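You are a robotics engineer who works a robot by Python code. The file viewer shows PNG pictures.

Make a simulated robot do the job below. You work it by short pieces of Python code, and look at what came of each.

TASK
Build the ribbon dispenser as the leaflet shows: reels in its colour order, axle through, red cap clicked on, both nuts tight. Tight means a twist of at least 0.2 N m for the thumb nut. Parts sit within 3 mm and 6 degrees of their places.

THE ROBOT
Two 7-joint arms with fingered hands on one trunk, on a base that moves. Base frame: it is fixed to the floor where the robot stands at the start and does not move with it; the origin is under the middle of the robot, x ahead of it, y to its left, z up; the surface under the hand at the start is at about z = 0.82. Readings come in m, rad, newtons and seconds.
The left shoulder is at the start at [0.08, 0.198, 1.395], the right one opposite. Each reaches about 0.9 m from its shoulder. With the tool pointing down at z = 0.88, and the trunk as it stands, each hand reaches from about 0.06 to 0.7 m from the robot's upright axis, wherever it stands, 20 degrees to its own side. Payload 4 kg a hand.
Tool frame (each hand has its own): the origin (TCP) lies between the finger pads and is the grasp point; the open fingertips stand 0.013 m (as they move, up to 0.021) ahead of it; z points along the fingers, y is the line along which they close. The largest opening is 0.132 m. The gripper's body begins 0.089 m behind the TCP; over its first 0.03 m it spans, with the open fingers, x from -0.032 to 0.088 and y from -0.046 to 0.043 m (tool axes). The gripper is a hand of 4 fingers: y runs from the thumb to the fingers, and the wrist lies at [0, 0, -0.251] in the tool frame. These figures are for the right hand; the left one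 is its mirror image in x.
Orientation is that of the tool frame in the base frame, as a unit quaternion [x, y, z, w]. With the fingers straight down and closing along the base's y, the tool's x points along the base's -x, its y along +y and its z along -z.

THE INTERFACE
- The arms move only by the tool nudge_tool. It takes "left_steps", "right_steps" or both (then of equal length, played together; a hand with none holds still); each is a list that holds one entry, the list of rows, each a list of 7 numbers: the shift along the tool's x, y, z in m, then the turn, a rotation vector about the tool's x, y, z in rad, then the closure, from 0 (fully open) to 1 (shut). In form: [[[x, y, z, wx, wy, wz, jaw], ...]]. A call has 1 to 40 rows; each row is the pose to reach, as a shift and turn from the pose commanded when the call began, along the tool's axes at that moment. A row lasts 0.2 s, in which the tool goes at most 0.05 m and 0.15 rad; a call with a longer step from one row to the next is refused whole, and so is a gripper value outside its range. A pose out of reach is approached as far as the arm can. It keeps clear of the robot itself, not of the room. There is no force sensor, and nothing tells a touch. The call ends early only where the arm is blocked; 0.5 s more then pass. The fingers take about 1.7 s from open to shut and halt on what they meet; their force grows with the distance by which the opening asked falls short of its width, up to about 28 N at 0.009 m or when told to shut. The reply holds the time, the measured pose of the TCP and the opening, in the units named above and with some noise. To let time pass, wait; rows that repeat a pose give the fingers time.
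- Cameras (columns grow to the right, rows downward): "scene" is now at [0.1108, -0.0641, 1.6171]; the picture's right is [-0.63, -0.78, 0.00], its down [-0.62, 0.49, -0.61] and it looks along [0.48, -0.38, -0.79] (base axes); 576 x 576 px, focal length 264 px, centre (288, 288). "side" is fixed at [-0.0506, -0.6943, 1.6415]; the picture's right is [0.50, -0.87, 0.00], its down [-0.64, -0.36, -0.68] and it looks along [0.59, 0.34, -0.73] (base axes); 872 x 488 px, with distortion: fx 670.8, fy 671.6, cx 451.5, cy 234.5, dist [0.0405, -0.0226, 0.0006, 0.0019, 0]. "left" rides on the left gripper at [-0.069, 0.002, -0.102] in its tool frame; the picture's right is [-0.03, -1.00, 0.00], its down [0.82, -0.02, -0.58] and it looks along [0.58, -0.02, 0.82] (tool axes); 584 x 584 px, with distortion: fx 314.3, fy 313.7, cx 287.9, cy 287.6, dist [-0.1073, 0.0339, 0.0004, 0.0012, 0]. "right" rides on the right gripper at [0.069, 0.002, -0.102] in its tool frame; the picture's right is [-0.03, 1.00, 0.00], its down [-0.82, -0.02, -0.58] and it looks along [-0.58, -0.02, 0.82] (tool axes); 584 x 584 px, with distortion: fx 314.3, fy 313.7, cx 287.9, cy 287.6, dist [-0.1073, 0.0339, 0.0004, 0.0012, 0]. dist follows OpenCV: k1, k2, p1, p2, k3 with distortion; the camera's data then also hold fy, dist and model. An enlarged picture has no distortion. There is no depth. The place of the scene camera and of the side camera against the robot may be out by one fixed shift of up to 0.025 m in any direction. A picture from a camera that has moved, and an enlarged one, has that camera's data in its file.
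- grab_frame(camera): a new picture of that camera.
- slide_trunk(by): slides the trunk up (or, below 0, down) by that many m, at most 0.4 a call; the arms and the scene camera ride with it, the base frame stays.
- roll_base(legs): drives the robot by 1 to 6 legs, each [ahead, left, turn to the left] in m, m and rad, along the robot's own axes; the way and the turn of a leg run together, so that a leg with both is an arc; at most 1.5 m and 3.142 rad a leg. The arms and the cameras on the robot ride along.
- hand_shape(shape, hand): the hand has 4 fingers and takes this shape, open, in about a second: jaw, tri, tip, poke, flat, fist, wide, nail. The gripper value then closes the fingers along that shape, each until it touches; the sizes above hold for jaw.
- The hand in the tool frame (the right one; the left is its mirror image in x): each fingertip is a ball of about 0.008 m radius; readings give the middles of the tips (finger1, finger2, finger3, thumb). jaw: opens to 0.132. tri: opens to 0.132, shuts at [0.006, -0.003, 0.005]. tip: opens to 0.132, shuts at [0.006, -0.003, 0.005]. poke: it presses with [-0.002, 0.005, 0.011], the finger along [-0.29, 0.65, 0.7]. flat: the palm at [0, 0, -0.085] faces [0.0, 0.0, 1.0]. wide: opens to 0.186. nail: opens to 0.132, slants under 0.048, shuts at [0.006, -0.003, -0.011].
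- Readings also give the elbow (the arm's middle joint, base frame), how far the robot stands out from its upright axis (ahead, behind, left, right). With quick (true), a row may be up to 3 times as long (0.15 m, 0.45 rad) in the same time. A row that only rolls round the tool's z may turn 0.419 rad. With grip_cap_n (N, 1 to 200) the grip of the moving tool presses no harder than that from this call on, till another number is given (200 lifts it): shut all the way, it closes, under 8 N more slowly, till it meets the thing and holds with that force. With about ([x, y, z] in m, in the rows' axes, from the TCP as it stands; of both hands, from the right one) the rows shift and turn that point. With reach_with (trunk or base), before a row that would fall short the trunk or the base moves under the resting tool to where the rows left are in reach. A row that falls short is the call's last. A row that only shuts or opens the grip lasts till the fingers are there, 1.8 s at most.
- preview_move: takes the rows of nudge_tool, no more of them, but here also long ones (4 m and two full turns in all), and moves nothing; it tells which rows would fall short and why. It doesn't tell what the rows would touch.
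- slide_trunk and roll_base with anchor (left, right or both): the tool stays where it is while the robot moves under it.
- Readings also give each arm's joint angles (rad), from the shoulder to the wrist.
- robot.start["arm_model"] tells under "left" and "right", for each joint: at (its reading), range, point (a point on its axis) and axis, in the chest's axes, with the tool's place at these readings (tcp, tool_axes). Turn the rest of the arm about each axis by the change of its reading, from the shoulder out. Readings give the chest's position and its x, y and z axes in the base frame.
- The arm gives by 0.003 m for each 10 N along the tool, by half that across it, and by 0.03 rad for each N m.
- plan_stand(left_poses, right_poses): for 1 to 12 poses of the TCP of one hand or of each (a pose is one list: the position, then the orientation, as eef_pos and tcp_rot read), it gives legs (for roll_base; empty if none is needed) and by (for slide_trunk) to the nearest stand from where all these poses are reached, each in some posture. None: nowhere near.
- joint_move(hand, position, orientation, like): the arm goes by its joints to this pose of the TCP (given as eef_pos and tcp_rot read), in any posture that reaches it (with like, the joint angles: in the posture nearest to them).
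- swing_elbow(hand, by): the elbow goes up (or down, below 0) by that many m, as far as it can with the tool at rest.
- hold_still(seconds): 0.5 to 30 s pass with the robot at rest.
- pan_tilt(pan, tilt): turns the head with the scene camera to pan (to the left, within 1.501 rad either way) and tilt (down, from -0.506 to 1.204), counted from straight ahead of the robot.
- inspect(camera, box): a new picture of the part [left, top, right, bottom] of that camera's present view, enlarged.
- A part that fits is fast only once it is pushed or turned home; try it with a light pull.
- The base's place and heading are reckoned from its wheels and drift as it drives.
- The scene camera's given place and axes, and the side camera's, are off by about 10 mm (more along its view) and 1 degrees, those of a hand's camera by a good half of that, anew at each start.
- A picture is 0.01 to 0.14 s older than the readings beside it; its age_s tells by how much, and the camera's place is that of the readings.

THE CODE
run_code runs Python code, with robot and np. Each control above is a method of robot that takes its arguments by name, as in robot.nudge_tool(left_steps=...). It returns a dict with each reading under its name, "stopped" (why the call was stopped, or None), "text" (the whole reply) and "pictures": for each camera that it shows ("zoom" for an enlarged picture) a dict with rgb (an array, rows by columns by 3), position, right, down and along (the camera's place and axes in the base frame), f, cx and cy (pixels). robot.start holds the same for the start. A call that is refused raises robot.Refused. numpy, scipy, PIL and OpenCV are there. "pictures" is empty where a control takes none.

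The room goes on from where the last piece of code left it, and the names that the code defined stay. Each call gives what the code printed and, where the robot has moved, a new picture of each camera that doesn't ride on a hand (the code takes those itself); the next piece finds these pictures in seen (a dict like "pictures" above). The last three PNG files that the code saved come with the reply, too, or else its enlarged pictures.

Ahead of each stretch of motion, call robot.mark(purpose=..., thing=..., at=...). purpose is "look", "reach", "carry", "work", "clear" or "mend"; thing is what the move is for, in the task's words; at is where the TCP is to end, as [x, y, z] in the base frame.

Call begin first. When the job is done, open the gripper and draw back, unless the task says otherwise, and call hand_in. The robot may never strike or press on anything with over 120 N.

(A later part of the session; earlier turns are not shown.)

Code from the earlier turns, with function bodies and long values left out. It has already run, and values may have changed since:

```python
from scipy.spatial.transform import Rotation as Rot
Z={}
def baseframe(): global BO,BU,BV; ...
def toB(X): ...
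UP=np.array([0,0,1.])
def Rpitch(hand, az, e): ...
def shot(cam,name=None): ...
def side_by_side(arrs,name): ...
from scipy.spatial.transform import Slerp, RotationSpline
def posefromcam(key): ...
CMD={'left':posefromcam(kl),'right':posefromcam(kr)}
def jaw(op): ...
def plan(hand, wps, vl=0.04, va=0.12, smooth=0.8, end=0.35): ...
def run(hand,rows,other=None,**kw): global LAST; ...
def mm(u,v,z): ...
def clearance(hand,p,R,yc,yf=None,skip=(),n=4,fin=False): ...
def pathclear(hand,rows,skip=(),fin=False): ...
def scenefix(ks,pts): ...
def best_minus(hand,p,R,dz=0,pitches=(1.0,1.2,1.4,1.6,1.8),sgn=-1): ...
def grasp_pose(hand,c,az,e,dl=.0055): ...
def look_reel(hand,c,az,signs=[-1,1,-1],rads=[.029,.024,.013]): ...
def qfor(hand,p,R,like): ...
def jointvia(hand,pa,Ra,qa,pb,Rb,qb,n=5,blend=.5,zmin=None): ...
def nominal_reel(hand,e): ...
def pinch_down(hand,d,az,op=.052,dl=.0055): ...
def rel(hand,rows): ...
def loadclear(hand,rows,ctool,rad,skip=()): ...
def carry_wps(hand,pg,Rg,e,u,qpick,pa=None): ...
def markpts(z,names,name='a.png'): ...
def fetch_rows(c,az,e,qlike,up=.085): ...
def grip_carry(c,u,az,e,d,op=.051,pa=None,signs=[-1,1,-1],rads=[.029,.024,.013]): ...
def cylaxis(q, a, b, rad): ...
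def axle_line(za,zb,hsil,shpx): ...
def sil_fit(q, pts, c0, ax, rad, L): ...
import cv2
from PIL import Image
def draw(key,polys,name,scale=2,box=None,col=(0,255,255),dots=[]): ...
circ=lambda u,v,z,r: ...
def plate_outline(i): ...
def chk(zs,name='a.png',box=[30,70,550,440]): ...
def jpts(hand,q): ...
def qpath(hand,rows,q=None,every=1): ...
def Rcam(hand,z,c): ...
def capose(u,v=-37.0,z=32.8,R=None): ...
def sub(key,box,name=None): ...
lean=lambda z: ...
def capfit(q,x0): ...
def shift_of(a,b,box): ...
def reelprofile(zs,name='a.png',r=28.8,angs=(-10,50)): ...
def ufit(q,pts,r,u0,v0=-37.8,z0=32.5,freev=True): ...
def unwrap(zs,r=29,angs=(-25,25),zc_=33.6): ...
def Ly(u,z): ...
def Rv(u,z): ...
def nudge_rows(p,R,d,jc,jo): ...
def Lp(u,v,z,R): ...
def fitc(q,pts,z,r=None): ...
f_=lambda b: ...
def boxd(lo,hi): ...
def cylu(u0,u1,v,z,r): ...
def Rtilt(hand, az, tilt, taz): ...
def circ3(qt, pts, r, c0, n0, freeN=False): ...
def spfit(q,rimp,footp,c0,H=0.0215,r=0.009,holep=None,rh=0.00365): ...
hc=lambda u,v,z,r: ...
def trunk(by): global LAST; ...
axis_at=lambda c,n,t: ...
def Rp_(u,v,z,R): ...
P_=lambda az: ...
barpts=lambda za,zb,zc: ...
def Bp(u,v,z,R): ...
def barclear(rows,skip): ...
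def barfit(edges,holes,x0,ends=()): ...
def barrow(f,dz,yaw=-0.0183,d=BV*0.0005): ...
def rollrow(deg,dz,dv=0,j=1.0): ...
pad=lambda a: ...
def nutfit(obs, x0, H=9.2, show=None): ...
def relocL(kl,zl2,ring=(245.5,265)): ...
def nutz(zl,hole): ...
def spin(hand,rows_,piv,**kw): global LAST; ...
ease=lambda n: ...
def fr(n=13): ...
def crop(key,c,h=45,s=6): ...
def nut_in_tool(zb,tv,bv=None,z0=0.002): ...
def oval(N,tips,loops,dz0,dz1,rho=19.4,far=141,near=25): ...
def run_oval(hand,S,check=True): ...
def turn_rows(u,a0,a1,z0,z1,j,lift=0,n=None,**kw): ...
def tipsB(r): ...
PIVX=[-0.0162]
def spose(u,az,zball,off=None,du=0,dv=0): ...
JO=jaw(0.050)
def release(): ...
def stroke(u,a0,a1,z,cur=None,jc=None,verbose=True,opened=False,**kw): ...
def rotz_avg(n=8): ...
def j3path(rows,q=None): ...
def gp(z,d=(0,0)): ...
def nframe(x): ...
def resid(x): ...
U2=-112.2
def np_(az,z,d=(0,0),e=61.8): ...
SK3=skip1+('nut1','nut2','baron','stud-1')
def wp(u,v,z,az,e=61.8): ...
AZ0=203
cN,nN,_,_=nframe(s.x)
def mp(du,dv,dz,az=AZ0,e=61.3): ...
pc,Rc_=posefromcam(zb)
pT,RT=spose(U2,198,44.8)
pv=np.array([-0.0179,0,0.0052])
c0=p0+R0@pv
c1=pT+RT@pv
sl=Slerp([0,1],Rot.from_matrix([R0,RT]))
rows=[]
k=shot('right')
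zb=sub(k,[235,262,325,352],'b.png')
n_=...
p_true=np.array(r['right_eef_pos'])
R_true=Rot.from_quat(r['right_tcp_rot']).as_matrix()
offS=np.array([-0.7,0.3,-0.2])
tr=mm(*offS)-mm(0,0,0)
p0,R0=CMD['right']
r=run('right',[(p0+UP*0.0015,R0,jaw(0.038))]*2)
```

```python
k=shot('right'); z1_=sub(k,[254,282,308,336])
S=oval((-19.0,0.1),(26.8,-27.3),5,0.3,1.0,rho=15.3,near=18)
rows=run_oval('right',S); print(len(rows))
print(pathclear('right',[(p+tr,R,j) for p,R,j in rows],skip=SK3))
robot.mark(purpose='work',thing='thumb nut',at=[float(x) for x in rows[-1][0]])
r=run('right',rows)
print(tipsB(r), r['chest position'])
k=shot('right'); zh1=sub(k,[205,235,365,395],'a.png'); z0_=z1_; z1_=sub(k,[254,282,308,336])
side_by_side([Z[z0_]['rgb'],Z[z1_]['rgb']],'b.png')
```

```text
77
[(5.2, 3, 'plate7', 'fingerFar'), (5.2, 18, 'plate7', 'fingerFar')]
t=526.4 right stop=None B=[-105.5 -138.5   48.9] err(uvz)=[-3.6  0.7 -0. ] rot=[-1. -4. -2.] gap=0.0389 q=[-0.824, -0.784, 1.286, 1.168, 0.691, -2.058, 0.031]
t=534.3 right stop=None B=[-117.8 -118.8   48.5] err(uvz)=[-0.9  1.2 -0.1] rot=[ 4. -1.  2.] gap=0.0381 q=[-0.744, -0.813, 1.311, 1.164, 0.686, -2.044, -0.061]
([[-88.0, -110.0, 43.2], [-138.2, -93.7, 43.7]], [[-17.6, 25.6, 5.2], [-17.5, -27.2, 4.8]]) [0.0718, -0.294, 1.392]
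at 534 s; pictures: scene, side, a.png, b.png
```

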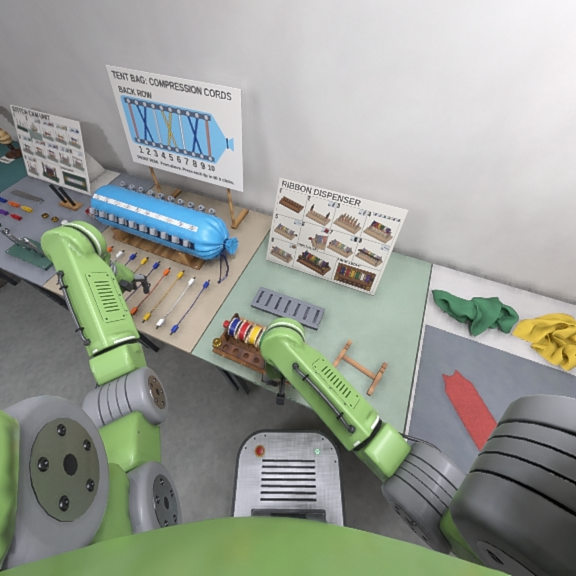

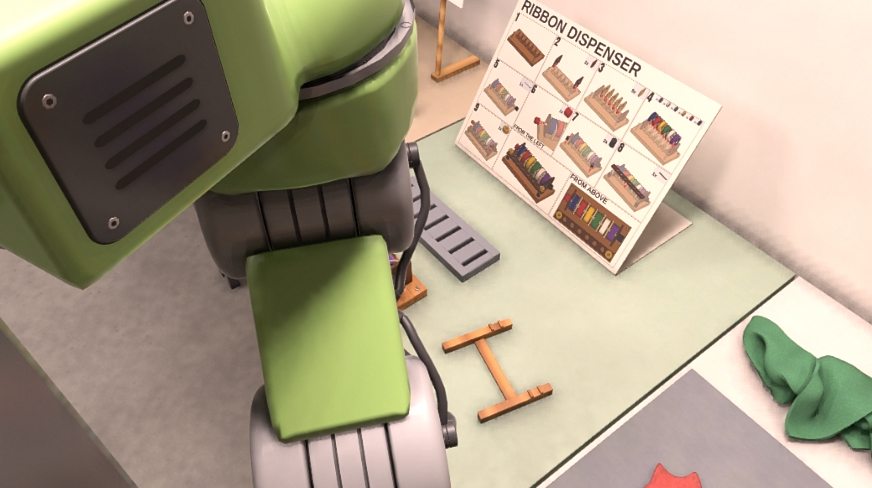

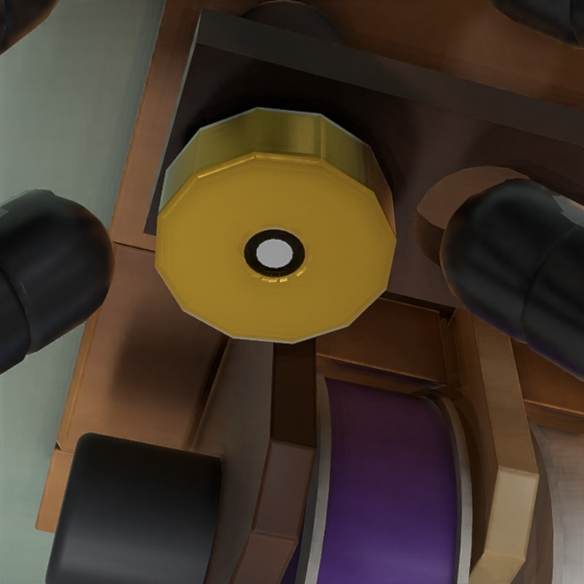

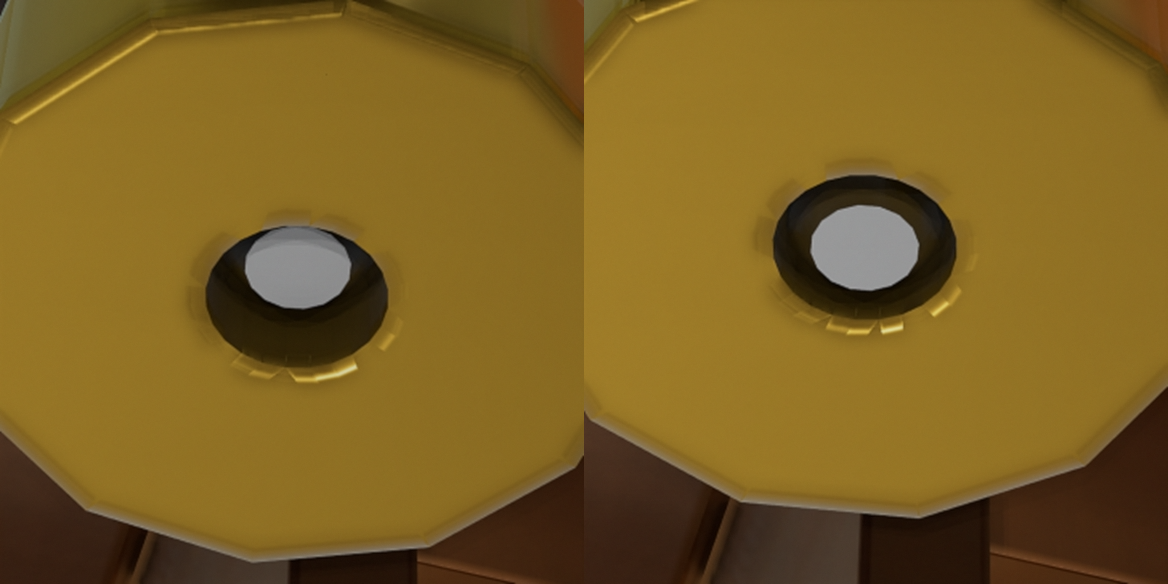

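```python
S=oval((-17.8,-0.7),(26.4,-27.3),6,0.1,0.4,rho=15.3,near=18)
rows=run_oval('right',S); print(len(rows))
print(pathclear('right',[(p+tr,R,j) for p,R,j in rows],skip=SK3))
robot.mark(purpose='work',thing='thumb nut',at=[float(x) for x in rows[-1][0]])
for a,b in ((0,34),(34,64),(64,len(rows))):
    r=run('right',rows[a:b]); print('   ',tipsB(r), r['chest position'])
    e_=np.linalg.norm(np.array(r['right_eef_pos'])-CMD['right'][0])
    if r['stopped'] or e_>0.007: print('off',e_); break
k=shot('right'); zh1=sub(k,[205,235,365,395],'a.png'); z0_=z1_; z1_=sub(k,[254,278,308,332])
side_by_side([Z[z0_]['rgb'],Z[z1_]['rgb']],'b.png')
```

```text
92
[(5.2, 3, 'plate7', 'fingerFar'), (5.2, 18, 'plate7', 'fingerFar')]
t=541.6 right stop=None B=[-124.   -98.3   50.3] err(uvz)=[-0.9  0.7  1.9] rot=[ 6. -2.  2.] gap=0.0369 q=[-0.672, -0.815, 1.33, 1.141, 0.684, -2.037, -0.136]
    ([[-95.8, -88.3, 45.2], [-143.4, -73.0, 45.6]], [[-18.3, 23.7, 5.0], [-18.1, -26.3, 4.6]]) [0.0717, -0.2944, 1.392]
t=548.1 right stop=None B=[-122.9 -100.9   48.6] err(uvz)=[ 0.2 -1.9  0.3] rot=[ 6. -2.  2.] gap=0.0375 q=[-0.675, -0.822, 1.346, 1.134, 0.684, -2.037, -0.133]
    ([[-94.6, -91.2, 43.7], [-142.3, -75.6, 43.9]], [[-18.1, 23.9, 4.8], [-18.1, -26.3, 4.6]]) [0.0717, -0.2935, 1.3903]
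t=554.2 right stop=None B=[-117.9 -119.8   48.1] err(uvz)=[-0.8  0.2 -0.1] rot=[ 4. -1.  2.] gap=0.037 q=[-0.744, -0.852, 1.375, 1.121, 0.672, -2.016, -0.075]
    ([[-87.6, -111.2, 42.4], [-137.3, -94.5, 43.4]], [[-17.6, 26.1, 5.6], [-18.1, -26.3, 4.6]]) [0.0716, -0.2933, 1.3903]
at 554 s; pictures: scene, side, a.png, b.png
```

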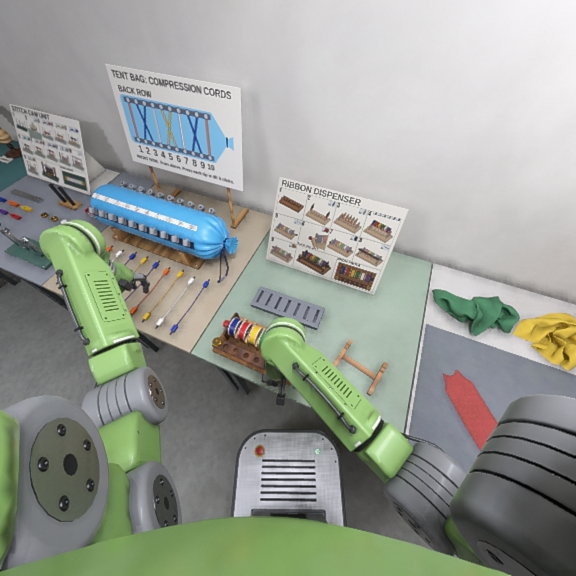

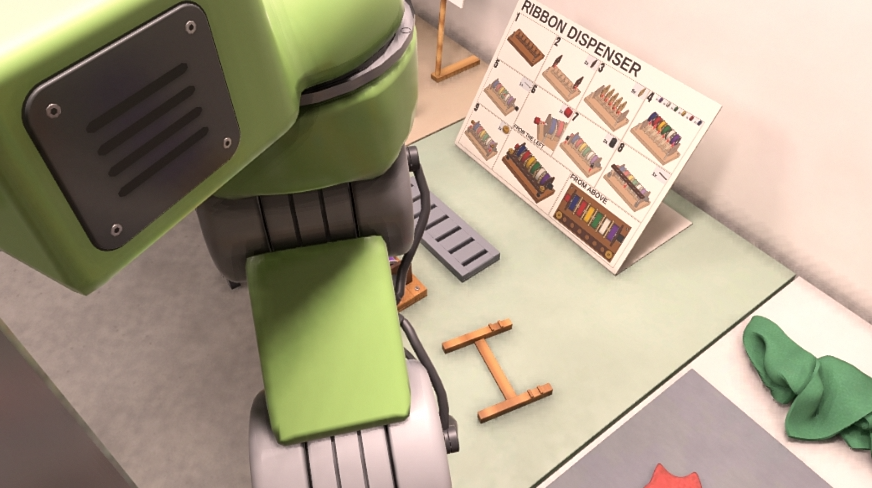

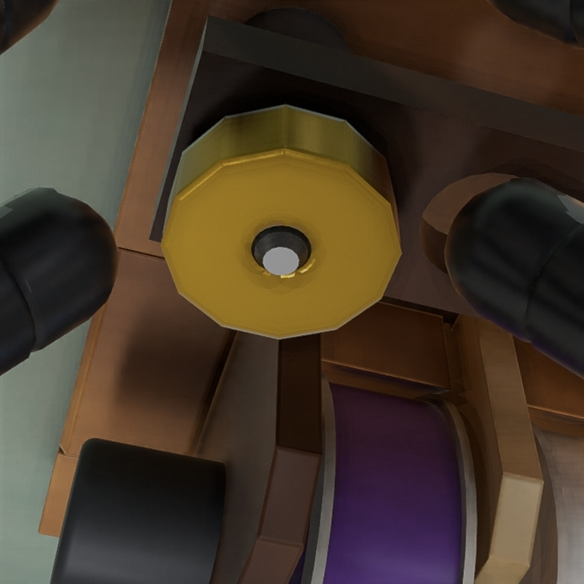

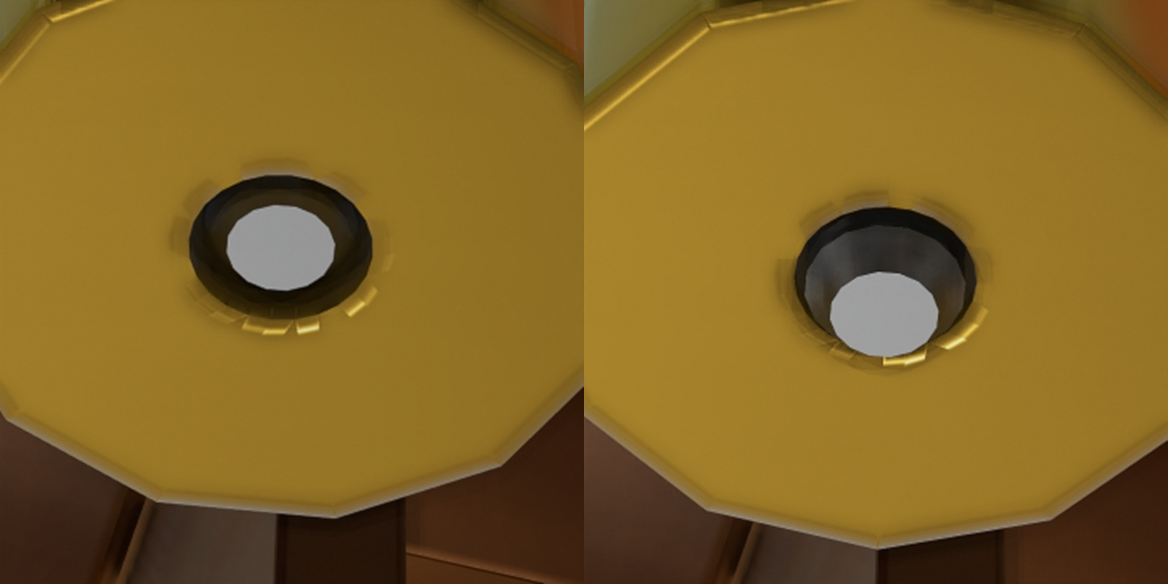

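```python
offS=np.array([-0.7,0.3,0.2]); tr=mm(*offS)-mm(0,0,0); PIVX[0]=-0.0178
JM=jaw(0.044)
rows=turn_rows(U2,198,222,42.9,41.9,JM,lift=0.8); rows+=[rows[-1][:2]+(1.0,)]
t2=turn_rows(U2,222,154,41.9,41.9,1.0)
print(pathclear('right',[(p+tr,R,jaw(0.020)) for p,R,j in t2],skip=SK3),pathclear('right',[(t2[-1][0]+tr,t2[-1][1],jaw(0.050))],skip=SK3))
robot.mark(purpose='work',thing='thumb nut',at=[float(x) for x in t2[-1][0]])
r=run('right',rows,grip_cap_n=30); print(tipsB(r))
k=shot('right'); zA=sub(k,[240,262,330,352])
r=run('right',t2); print(tipsB(r))
k=shot('right'); zB=sub(k,[240,262,330,352]); zh1=sub(k,[205,235,365,395],'a.png')
side_by_side([Z[zA]['rgb'],Z[zB]['rgb']],'b.png')
```

```text
[(8.4, 8, 'plate7', 'fingerFar'), (10.5, 7, 'plate7', 'fingerFar')] [(10.5, 0, 'plate6', 'fingerFar')]
t=560.4 right stop=None B=[-123.7 -117.9   46.4] err(uvz)=[-0.3 -0.5 -0.5] rot=[ 4. -5. -2.] gap=0.0064 q=[-0.728, -0.843, 1.325, 1.182, 0.693, -2.056, -0.485]
([[-99.6, -115.5, 42.7], [-124.8, -92.5, 42.1]], [[-17.9, 16.3, 3.6], [-18.2, -17.7, 4.2]])
t=562.6 right stop=None B=[-103.2 -120.8   46.7] err(uvz)=[ 0.5 -0.6 -0.2] rot=[6. 0. 6.] gap=0.0064 q=[-0.763, -0.852, 1.475, 0.984, 0.648, -1.962, 0.677]
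([[-96.3, -97.7, 43.0], [-127.1, -112.1, 42.5]], [[-17.9, 16.3, 3.6], [-18.2, -17.7, 4.2]])
at 563 s; pictures: scene, side, a.png, b.png
```

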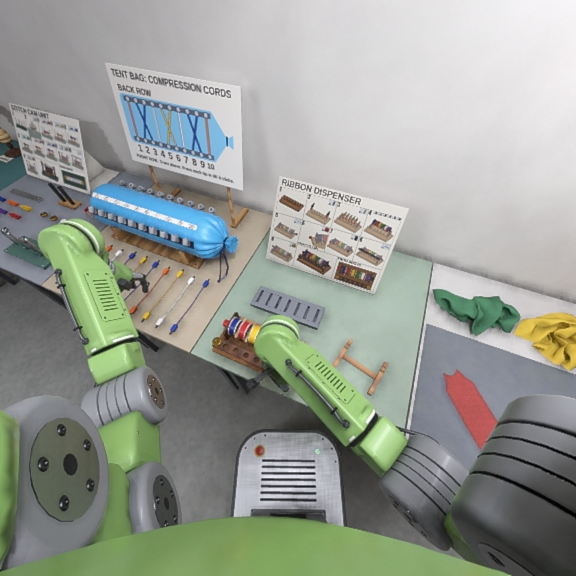

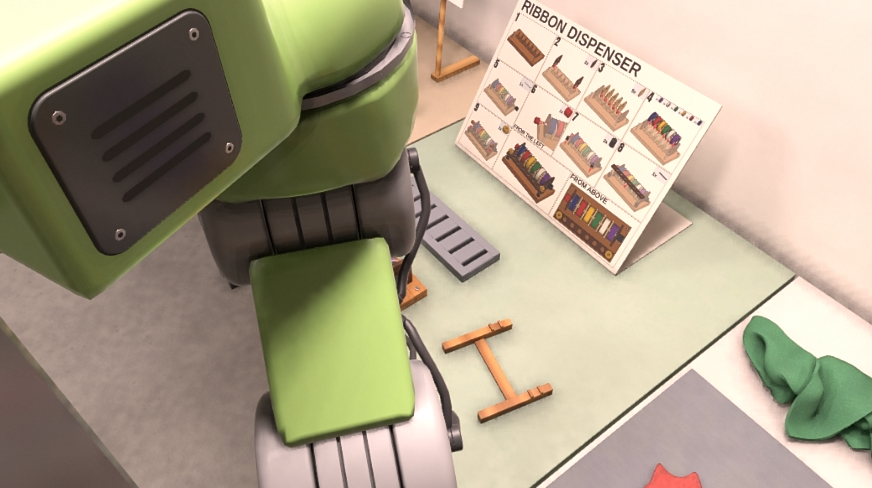

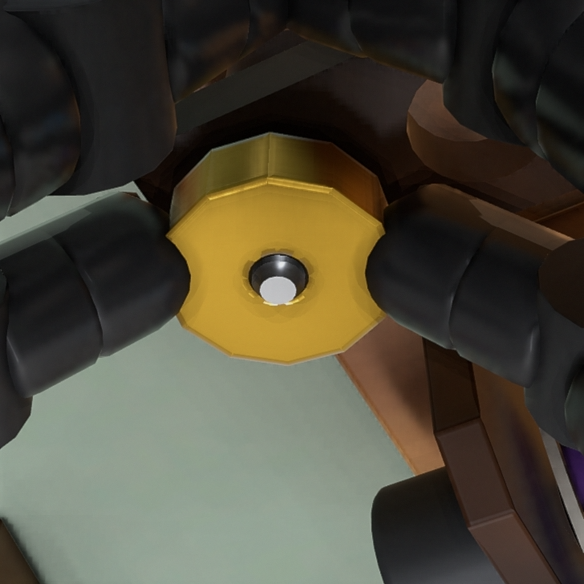

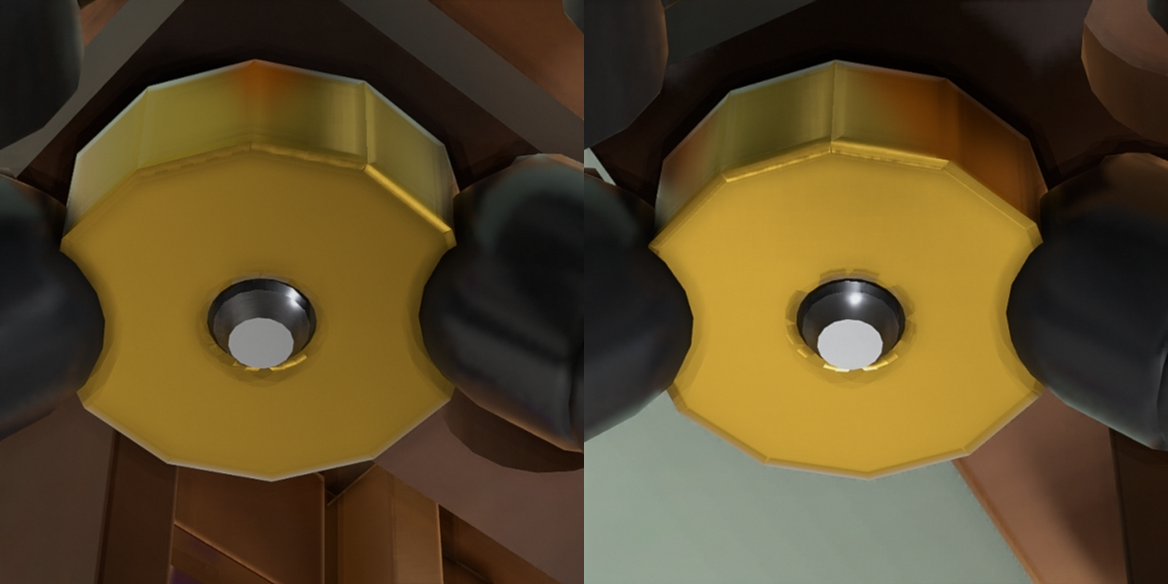

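```python
def enh(z,c):
    im=Z[z]['rgb'].astype(np.float32); a=im[c[1]-75:c[1]+75,c[0]-80:c[0]+80]
    a=cv2.resize(a,None,fx=3.6,fy=3.6,interpolation=cv2.INTER_CUBIC); g=a.mean(2); m=np.median(g)
    return np.repeat(np.clip(128+(g-m)*7,0,255).astype(np.uint8)[...,None],3,2)
side_by_side([enh(zA,(262,322)),enh(zB,(266,322))],'a.png')
print(rotz_avg(1), r['right_joint angles'])
```

```text
(array([4.3, 5.8, 7. ]), array([0., 0., 0.])) [-0.763, -0.852, 1.475, 0.984, 0.648, -1.962, 0.677]
at 565 s; pictures: a.png
```

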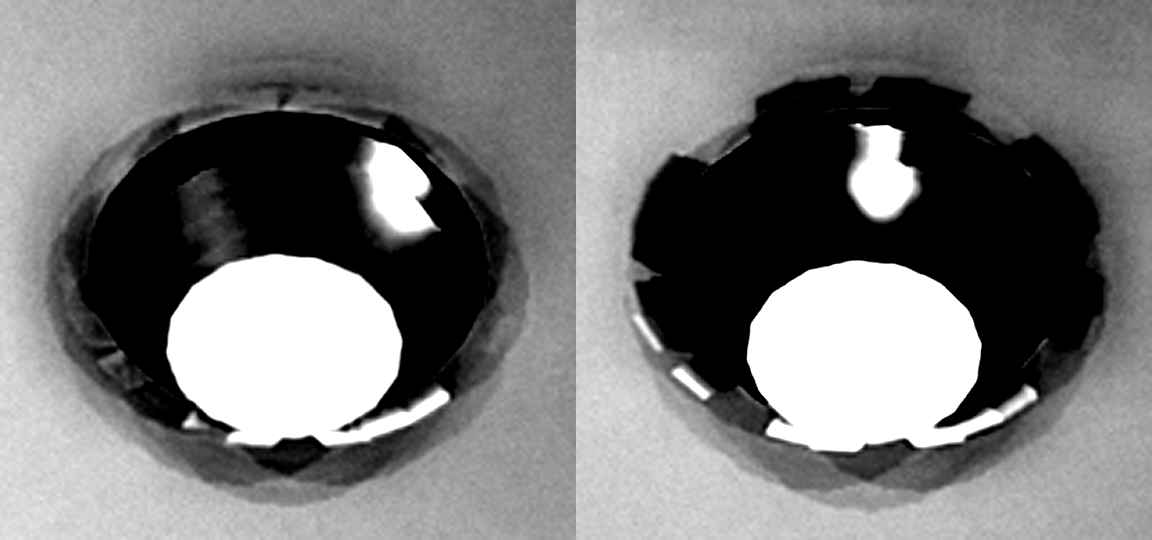

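```python
r=release(); print(r['right_joint angles'])
rows=turn_rows(U2,154,214,42.6,41.5,JO,lift=2.0); rows+=[rows[-1][:2]+(1.0,)]
robot.mark(purpose='work',thing='thumb nut',at=[float(x) for x in spose(U2,180,41.5)[0]])
r=run('right',rows); print(tipsB(r))
k=shot('right'); zA=sub(k,[240,262,330,352])
r=run('right',turn_rows(U2,214,184,41.5,41.5,1.0,n=6)); print(tipsB(r))
k=shot('right'); zB=sub(k,[240,262,330,352])
side_by_side([Z[zA]['rgb'],Z[zB]['rgb']],'b.png')
```

```text
t=568.1 right stop=None B=[-105.4 -121.3   46.8] err(uvz)=[-1.7 -1.1 -0.1] rot=[4. 0. 5.] gap=0.0503 q=[-0.761, -0.852, 1.478, 0.983, 0.648, -1.969, 0.682]
[-0.761, -0.852, 1.478, 0.983, 0.648, -1.969, 0.682]
t=575.1 right stop=None B=[-121.4 -119.8   46.8] err(uvz)=[ 0.1 -0.8  0.3] rot=[ 6. -6. -1.] gap=0.0068 q=[-0.735, -0.85, 1.349, 1.154, 0.686, -2.04, -0.347]
([[-98.2, -113.8, 42.8], [-126.3, -95.2, 42.7]], [[-17.9, 15.9, 3.9], [-17.6, -17.8, 4.0]])
t=576.8 right stop=None B=[-112.5 -123.    45.3] err(uvz)=[ 0.2 -1.  -1.2] rot=[ 8. -2. 11.] gap=0.0068 q=[-0.754, -0.86, 1.419, 1.072, 0.667, -2.0, 0.164]
([[-95.2, -106.4, 41.3], [-128.8, -104.0, 41.2]], [[-17.9, 15.9, 3.9], [-17.6, -17.8, 4.0]])
at 577 s; pictures: scene, side, b.png
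```

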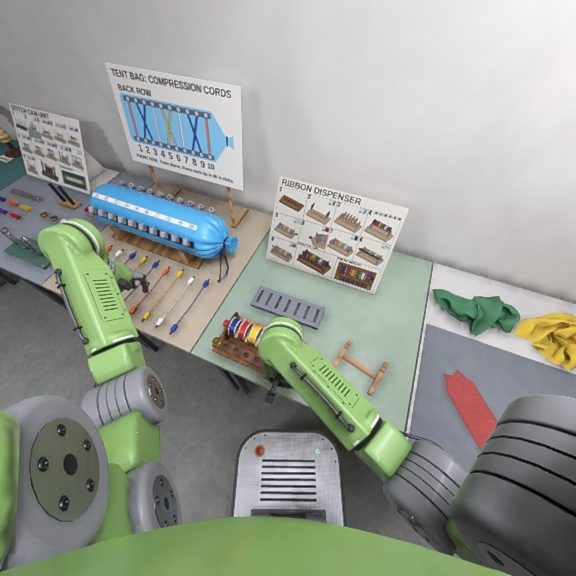

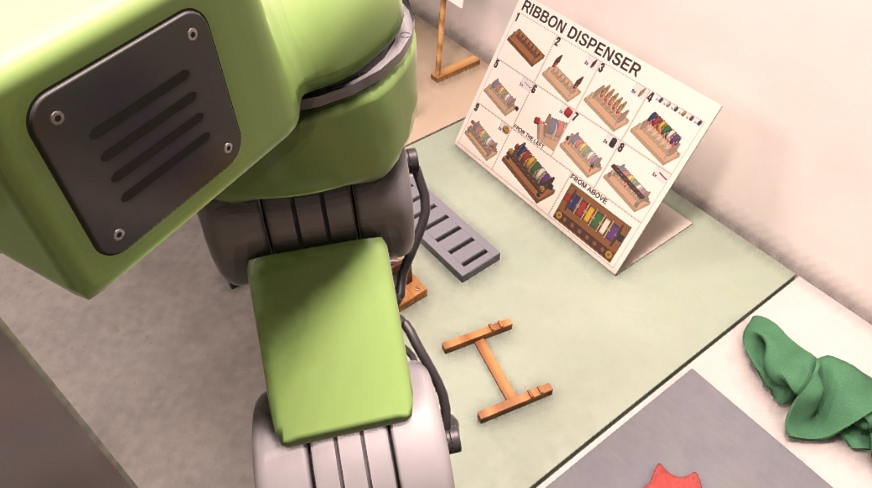

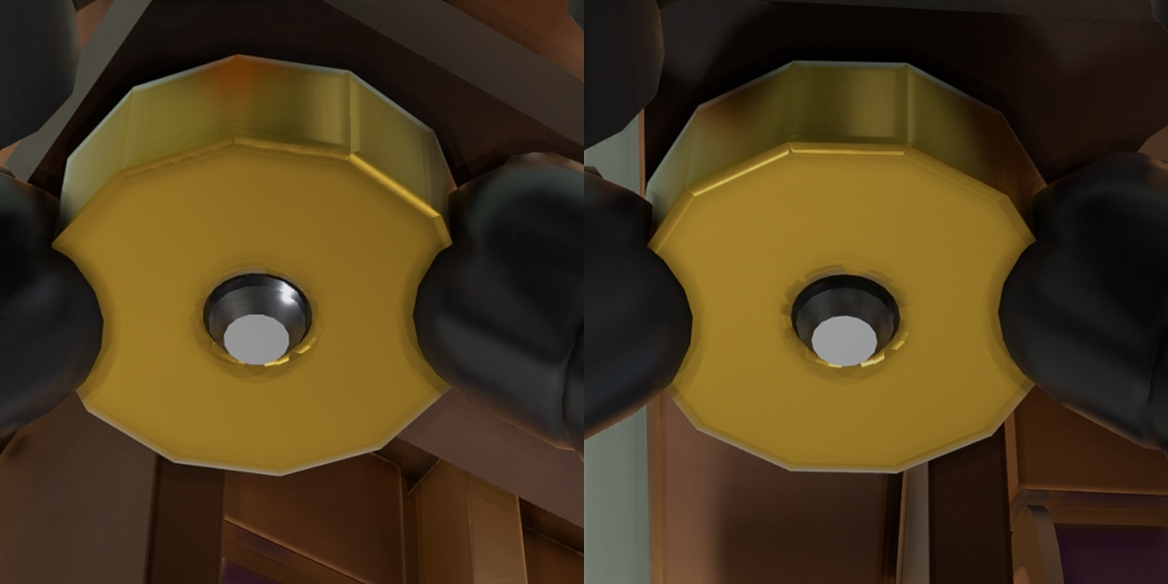

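```python
r=run('right',turn_rows(U2,184,160,41.5,41.5,1.0,n=6)); print(tipsB(r)); qh=r['right_joint angles']
print('held',rotz_avg(1))
k=shot('right'); zC=sub(k,[240,262,330,352])
side_by_side([Z[x]['rgb'] for x in (zB,zC)],'b.png')
side_by_side([enh(zA,(258,316)),enh(zB,(261,318)),enh(zC,(263,320))],'a.png')
```

```text
t=580.5 right stop=None B=[-104.6 -122.4   45.2] err(uvz)=[ 0.8 -1.5 -1.3] rot=[ 6. -0. 15.] gap=0.0068 q=[-0.763, -0.853, 1.466, 0.998, 0.649, -1.967, 0.571]
([[-94.3, -99.6, 39.7], [-127.2, -111.7, 41.2]], [[-18.2, 17.2, 5.4], [-17.6, -17.8, 4.0]])
held (array([ 2. ,  4.4, 12.5]), array([0., 0., 0.]))
at 581 s; pictures: scene, side, b.png, a.png
```

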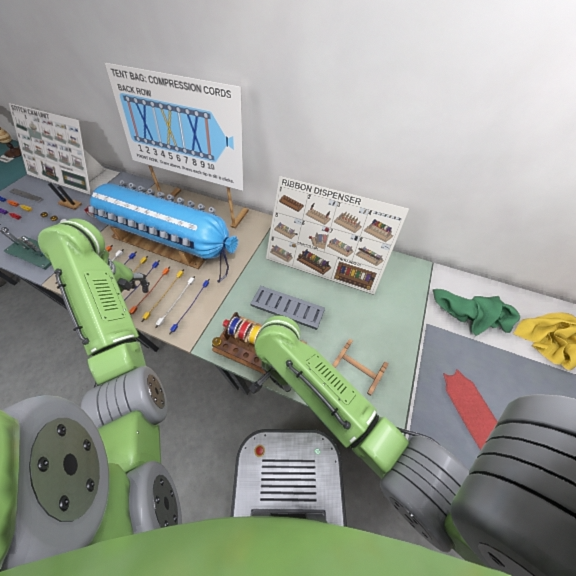

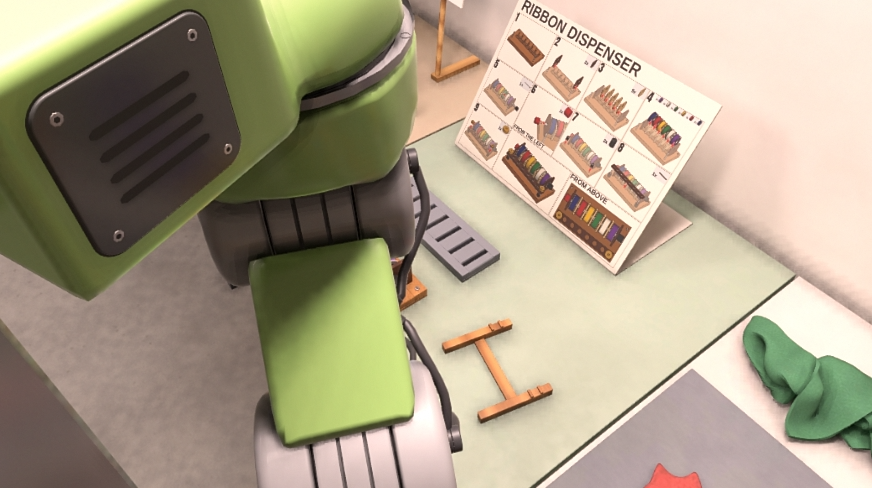

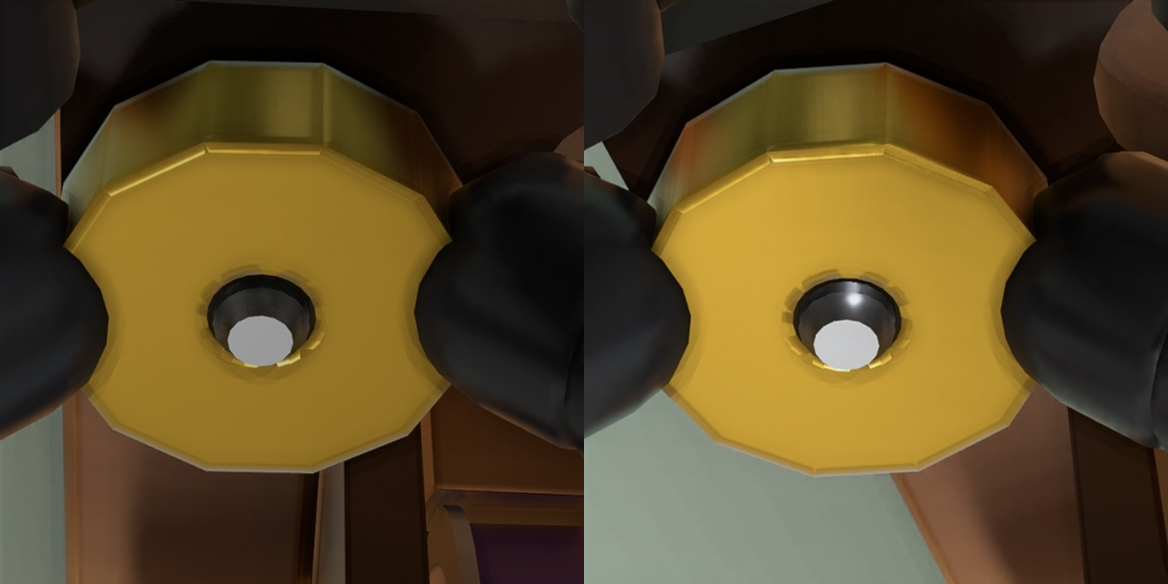

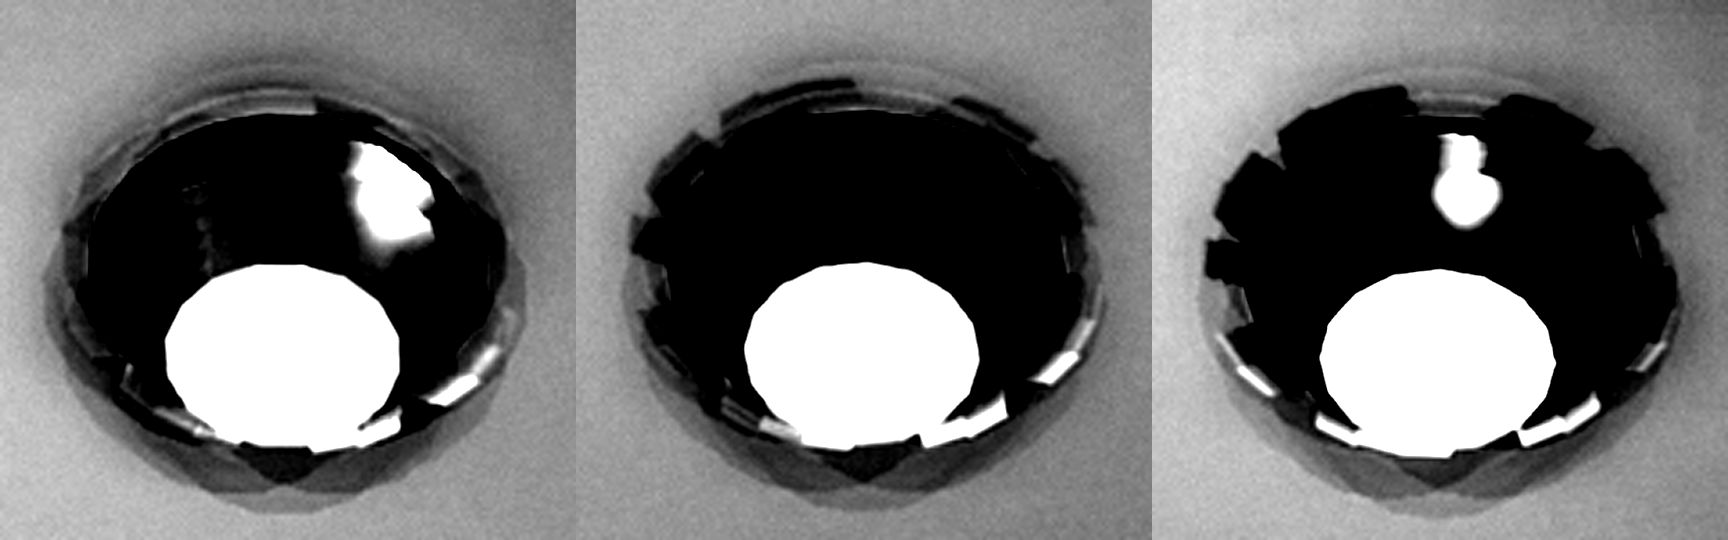

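```python
t3=turn_rows(U2,160,151,41.5,41.7,1.0,n=3)
print(pathclear('right',[(t3[-1][0]+tr,t3[-1][1],jaw(w)) for w in (0.02,0.035,0.05)],skip=SK3))
r=run('right',t3); print(tipsB(r)); qh=r['right_joint angles']
print('held',rotz_avg(1))
kA=shot('right'); zD=sub(kA,[240,262,330,352])
r=release(); print('free',rotz_avg(1), np.round(np.array(r['right_joint angles'])-qh,3))
kB=shot('right'); zE=sub(kB,[240,262,330,352])
side_by_side([Z[x]['rgb'] for x in (zC,zD,zE)],'b.png')
side_by_side([Z[x]['rgb'] for x in (kA,kB)],'a.png')
```

```text
[(7.1, 0, 'plate7', 'fingerFar'), (7.8, 1, 'plate7', 'fingerFar')]
t=583.6 right stop=None B=[-102.1 -119.6   47.1] err(uvz)=[0.7 0.2 0.4] rot=[ 6.  2. 17.] gap=0.0068 q=[-0.763, -0.845, 1.464, 0.998, 0.654, -1.976, 0.728]
([[-95.5, -95.4, 41.6], [-126.1, -112.4, 43.0]], [[-18.2, 17.2, 5.4], [-17.6, -17.8, 4.0]])
held (array([ 2.6,  5.3, 18.9]), array([0., 0., 0.]))
t=585.1 right stop=None B=[-103.  -120.1   48.8] err(uvz)=[-0.1 -0.3  2.1] rot=[2. 2. 3.] gap=0.0507 q=[-0.763, -0.846, 1.47, 0.998, 0.653, -1.979, 0.744]
free (array([0.7, 2. , 4.1]), array([0., 0., 0.])) [ 0.    -0.001  0.006  0.    -0.001 -0.003  0.016]
at 585 s; pictures: scene, side, b.png, a.png
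```

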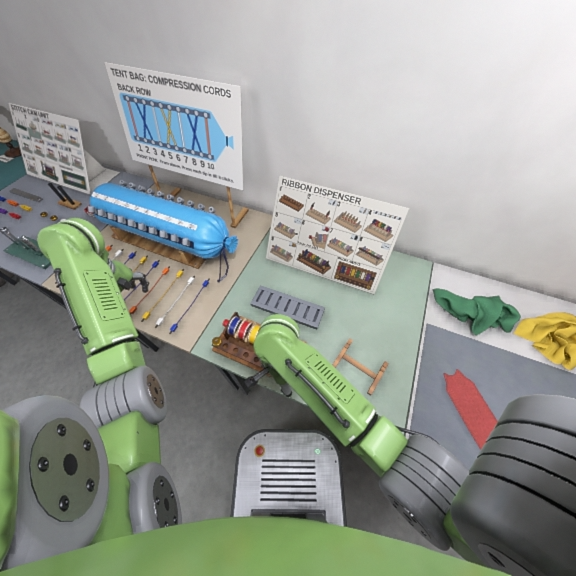

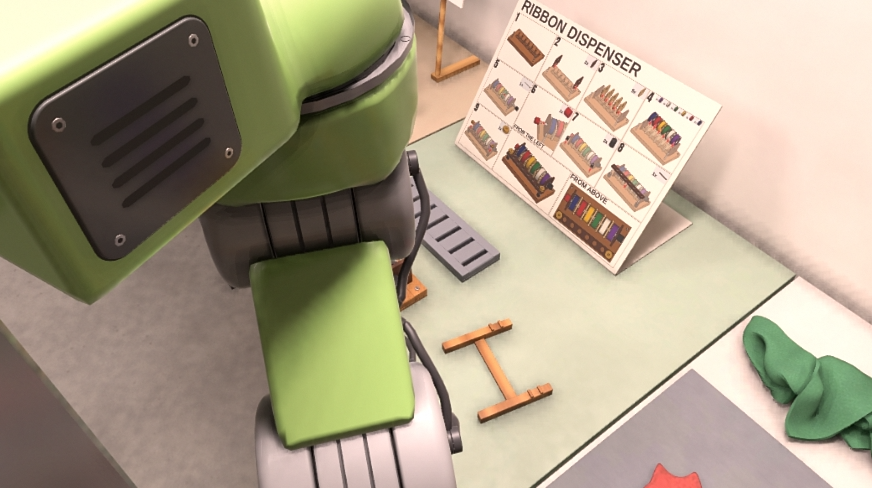

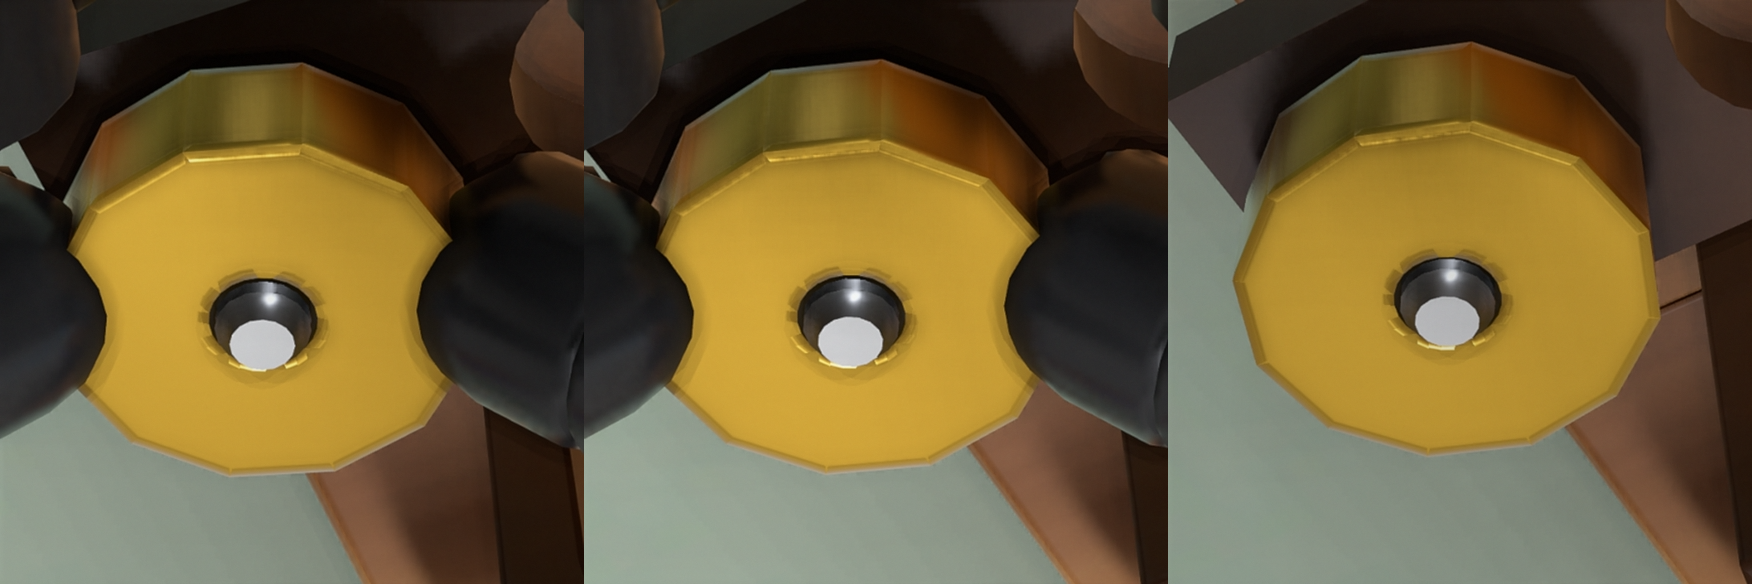

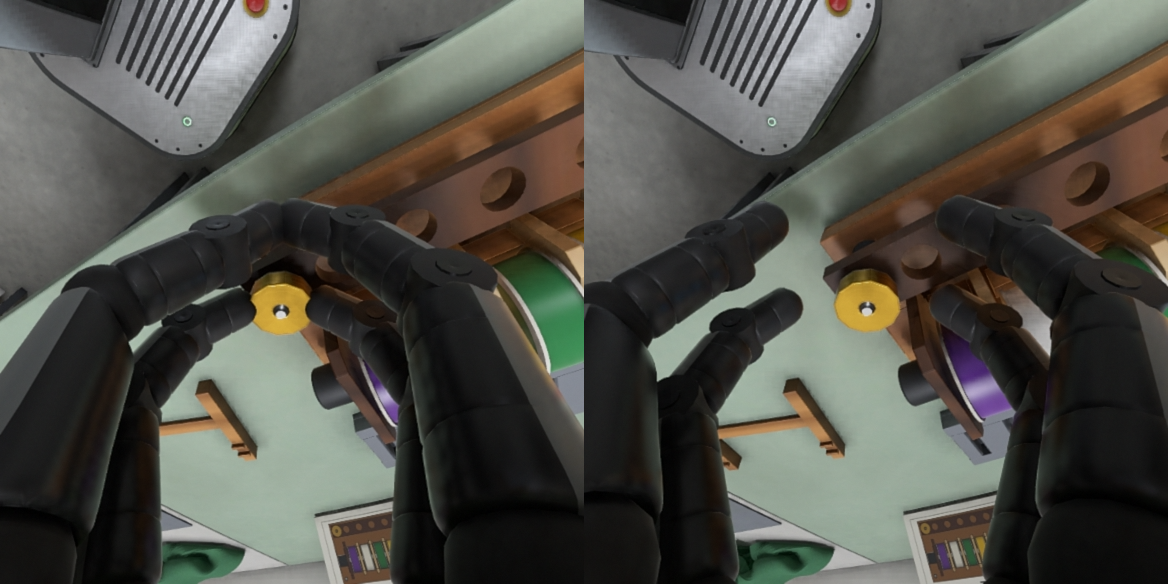

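```python
p0,R0=CMD['right']
wps=[(p0+UP*0.028-BV*0.006,None,None,0.5),(mm(-135,-128,105),Rpitch('right',152,82),jaw(0.062)),(mm(-215,-95,125),Rpitch('right',152,72),jaw(0.075))]
rows=plan('right',wps,vl=0.035,va=0.1)
print(pathclear('right',[(p+tr,R,j) for p,R,j in rows],skip=SK3,fin=True)); j3path(rows)
pv_=robot.preview_move(right_steps=[rel('right',rows)])['text']; print(pv_)
assert 'every row' in pv_
robot.mark(purpose='clear',thing='thumb nut',at=[float(x) for x in rows[-1][0]])
r=run('right',rows)
ks=shot('scene'); zs=sub(ks,[205,300,315,390],'a.png')
k=shot('right','b.png')
kl=shot('left'); zl=sub(kl,[225,360,405,540],'c.png')
```

```text
[(11.1, 0, 'plate7', 'fingerFar'), (18.2, 1, 'plate7', 'fingerFar')]
[-103. -122.   56.] [-0.76 -0.86  1.49  1.01] [-0.015 -0.284 -0.109]
[-105. -125.   72.] [-0.76 -0.91  1.54  1.03] [-0.019 -0.287 -0.103]
[-121. -127.   91.] [-0.69 -1.01  1.6   1.11] [-0.033 -0.286 -0.089]
[-145. -123.  106.] [-0.56 -1.13  1.65  1.19] [-0.051 -0.276 -0.072]
[-175. -112.  115.] [-0.39 -1.15  1.6   1.29] [-0.065 -0.254 -0.068]
[-203. -100.  122.] [-0.22 -1.15  1.58  1.34] [-0.072 -0.23  -0.068]
[-215.  -95.  125.] [-0.15 -1.15  1.58  1.33] [-0.074 -0.219 -0.068]
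every row is in reach
right fingertips at the last pose, as now bent (base frame): [[0.366, -0.357, 0.964], [0.388, -0.383, 0.953], [0.336, -0.426, 0.953], [0.315, -0.398, 0.964]]
t=587.0 right stop=None B=[-215.7  -93.9  125.2] err(uvz)=[-0.7  1.1  0.2] rot=[3. 4. 5.] gap=0.0735 q=[-0.155, -1.178, 1.623, 1.3, 1.223, -2.431, 0.469]
at 587 s; pictures: scene, side, a.png, b.png, c.png
```

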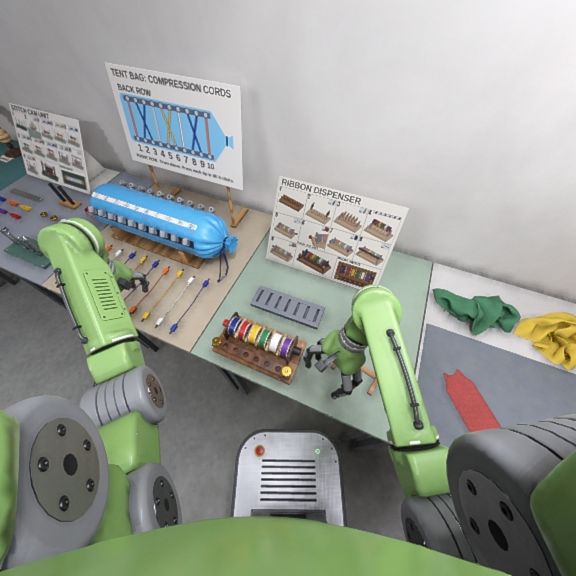

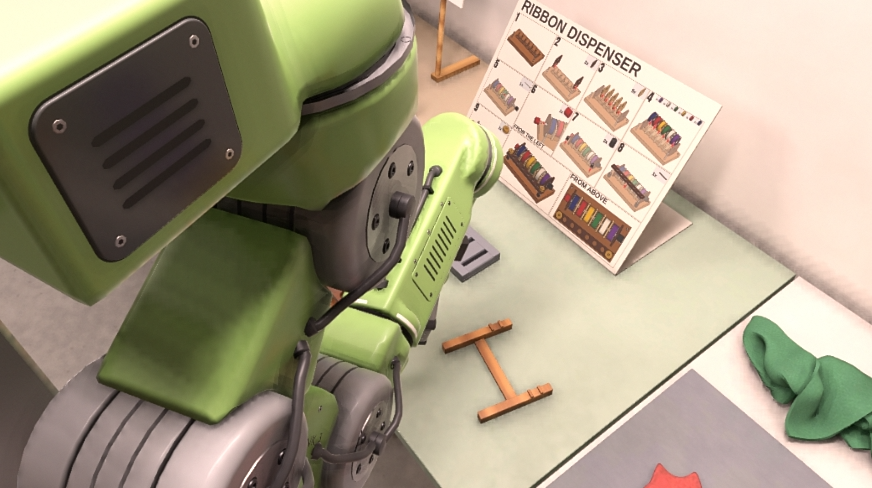

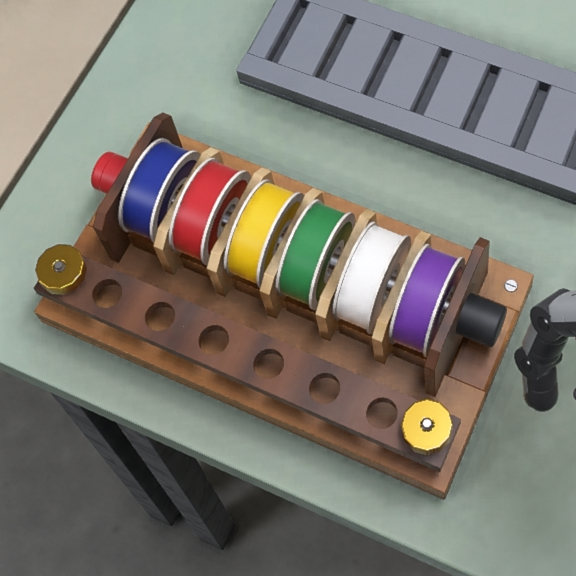

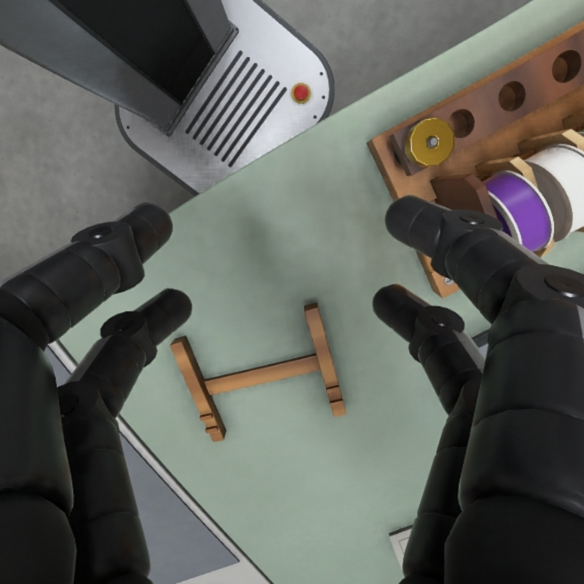

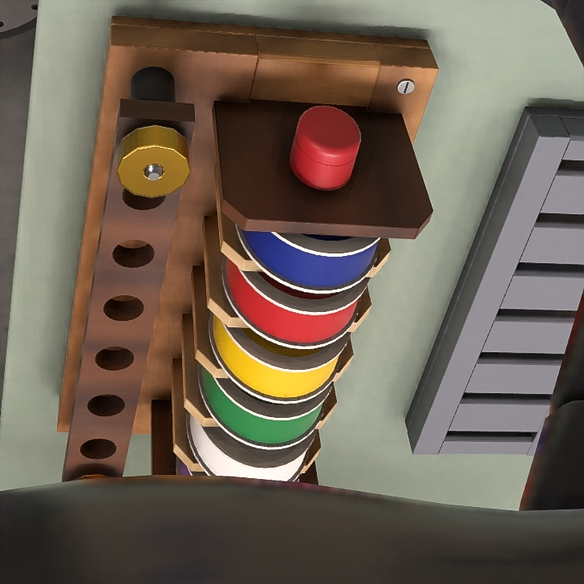

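```python
pts=[(zs,mm(112.2,-103.9,46.2),58,266),(zs,mm(-112.2,-103.9,46.2),427,423)]
for u_,px in zip((85,51,17,-17,-51,-85),((107,294),(160,316),(214,339),(268,364),(324,388),(382,413))): pts.append((zs,mm(u_,-103.9,31.0),*px))
scenefix(ks,pts)
chk(zs,'a.png',box=[30,70,550,500])
Image.fromarray(unwrap(zs)).save('b.png')
zlf=sub(ks,[330,255,384,295],'c.png')
```

```text
res [ 0.6 -0.3  0.8  1.2 -0.5 -0.3 -0.6  0.5 -0.7  0.7  0.3 -0.6  0.4 -0.5 -0.4 -0.8]
at 587 s; pictures: a.png, b.png, c.png
```

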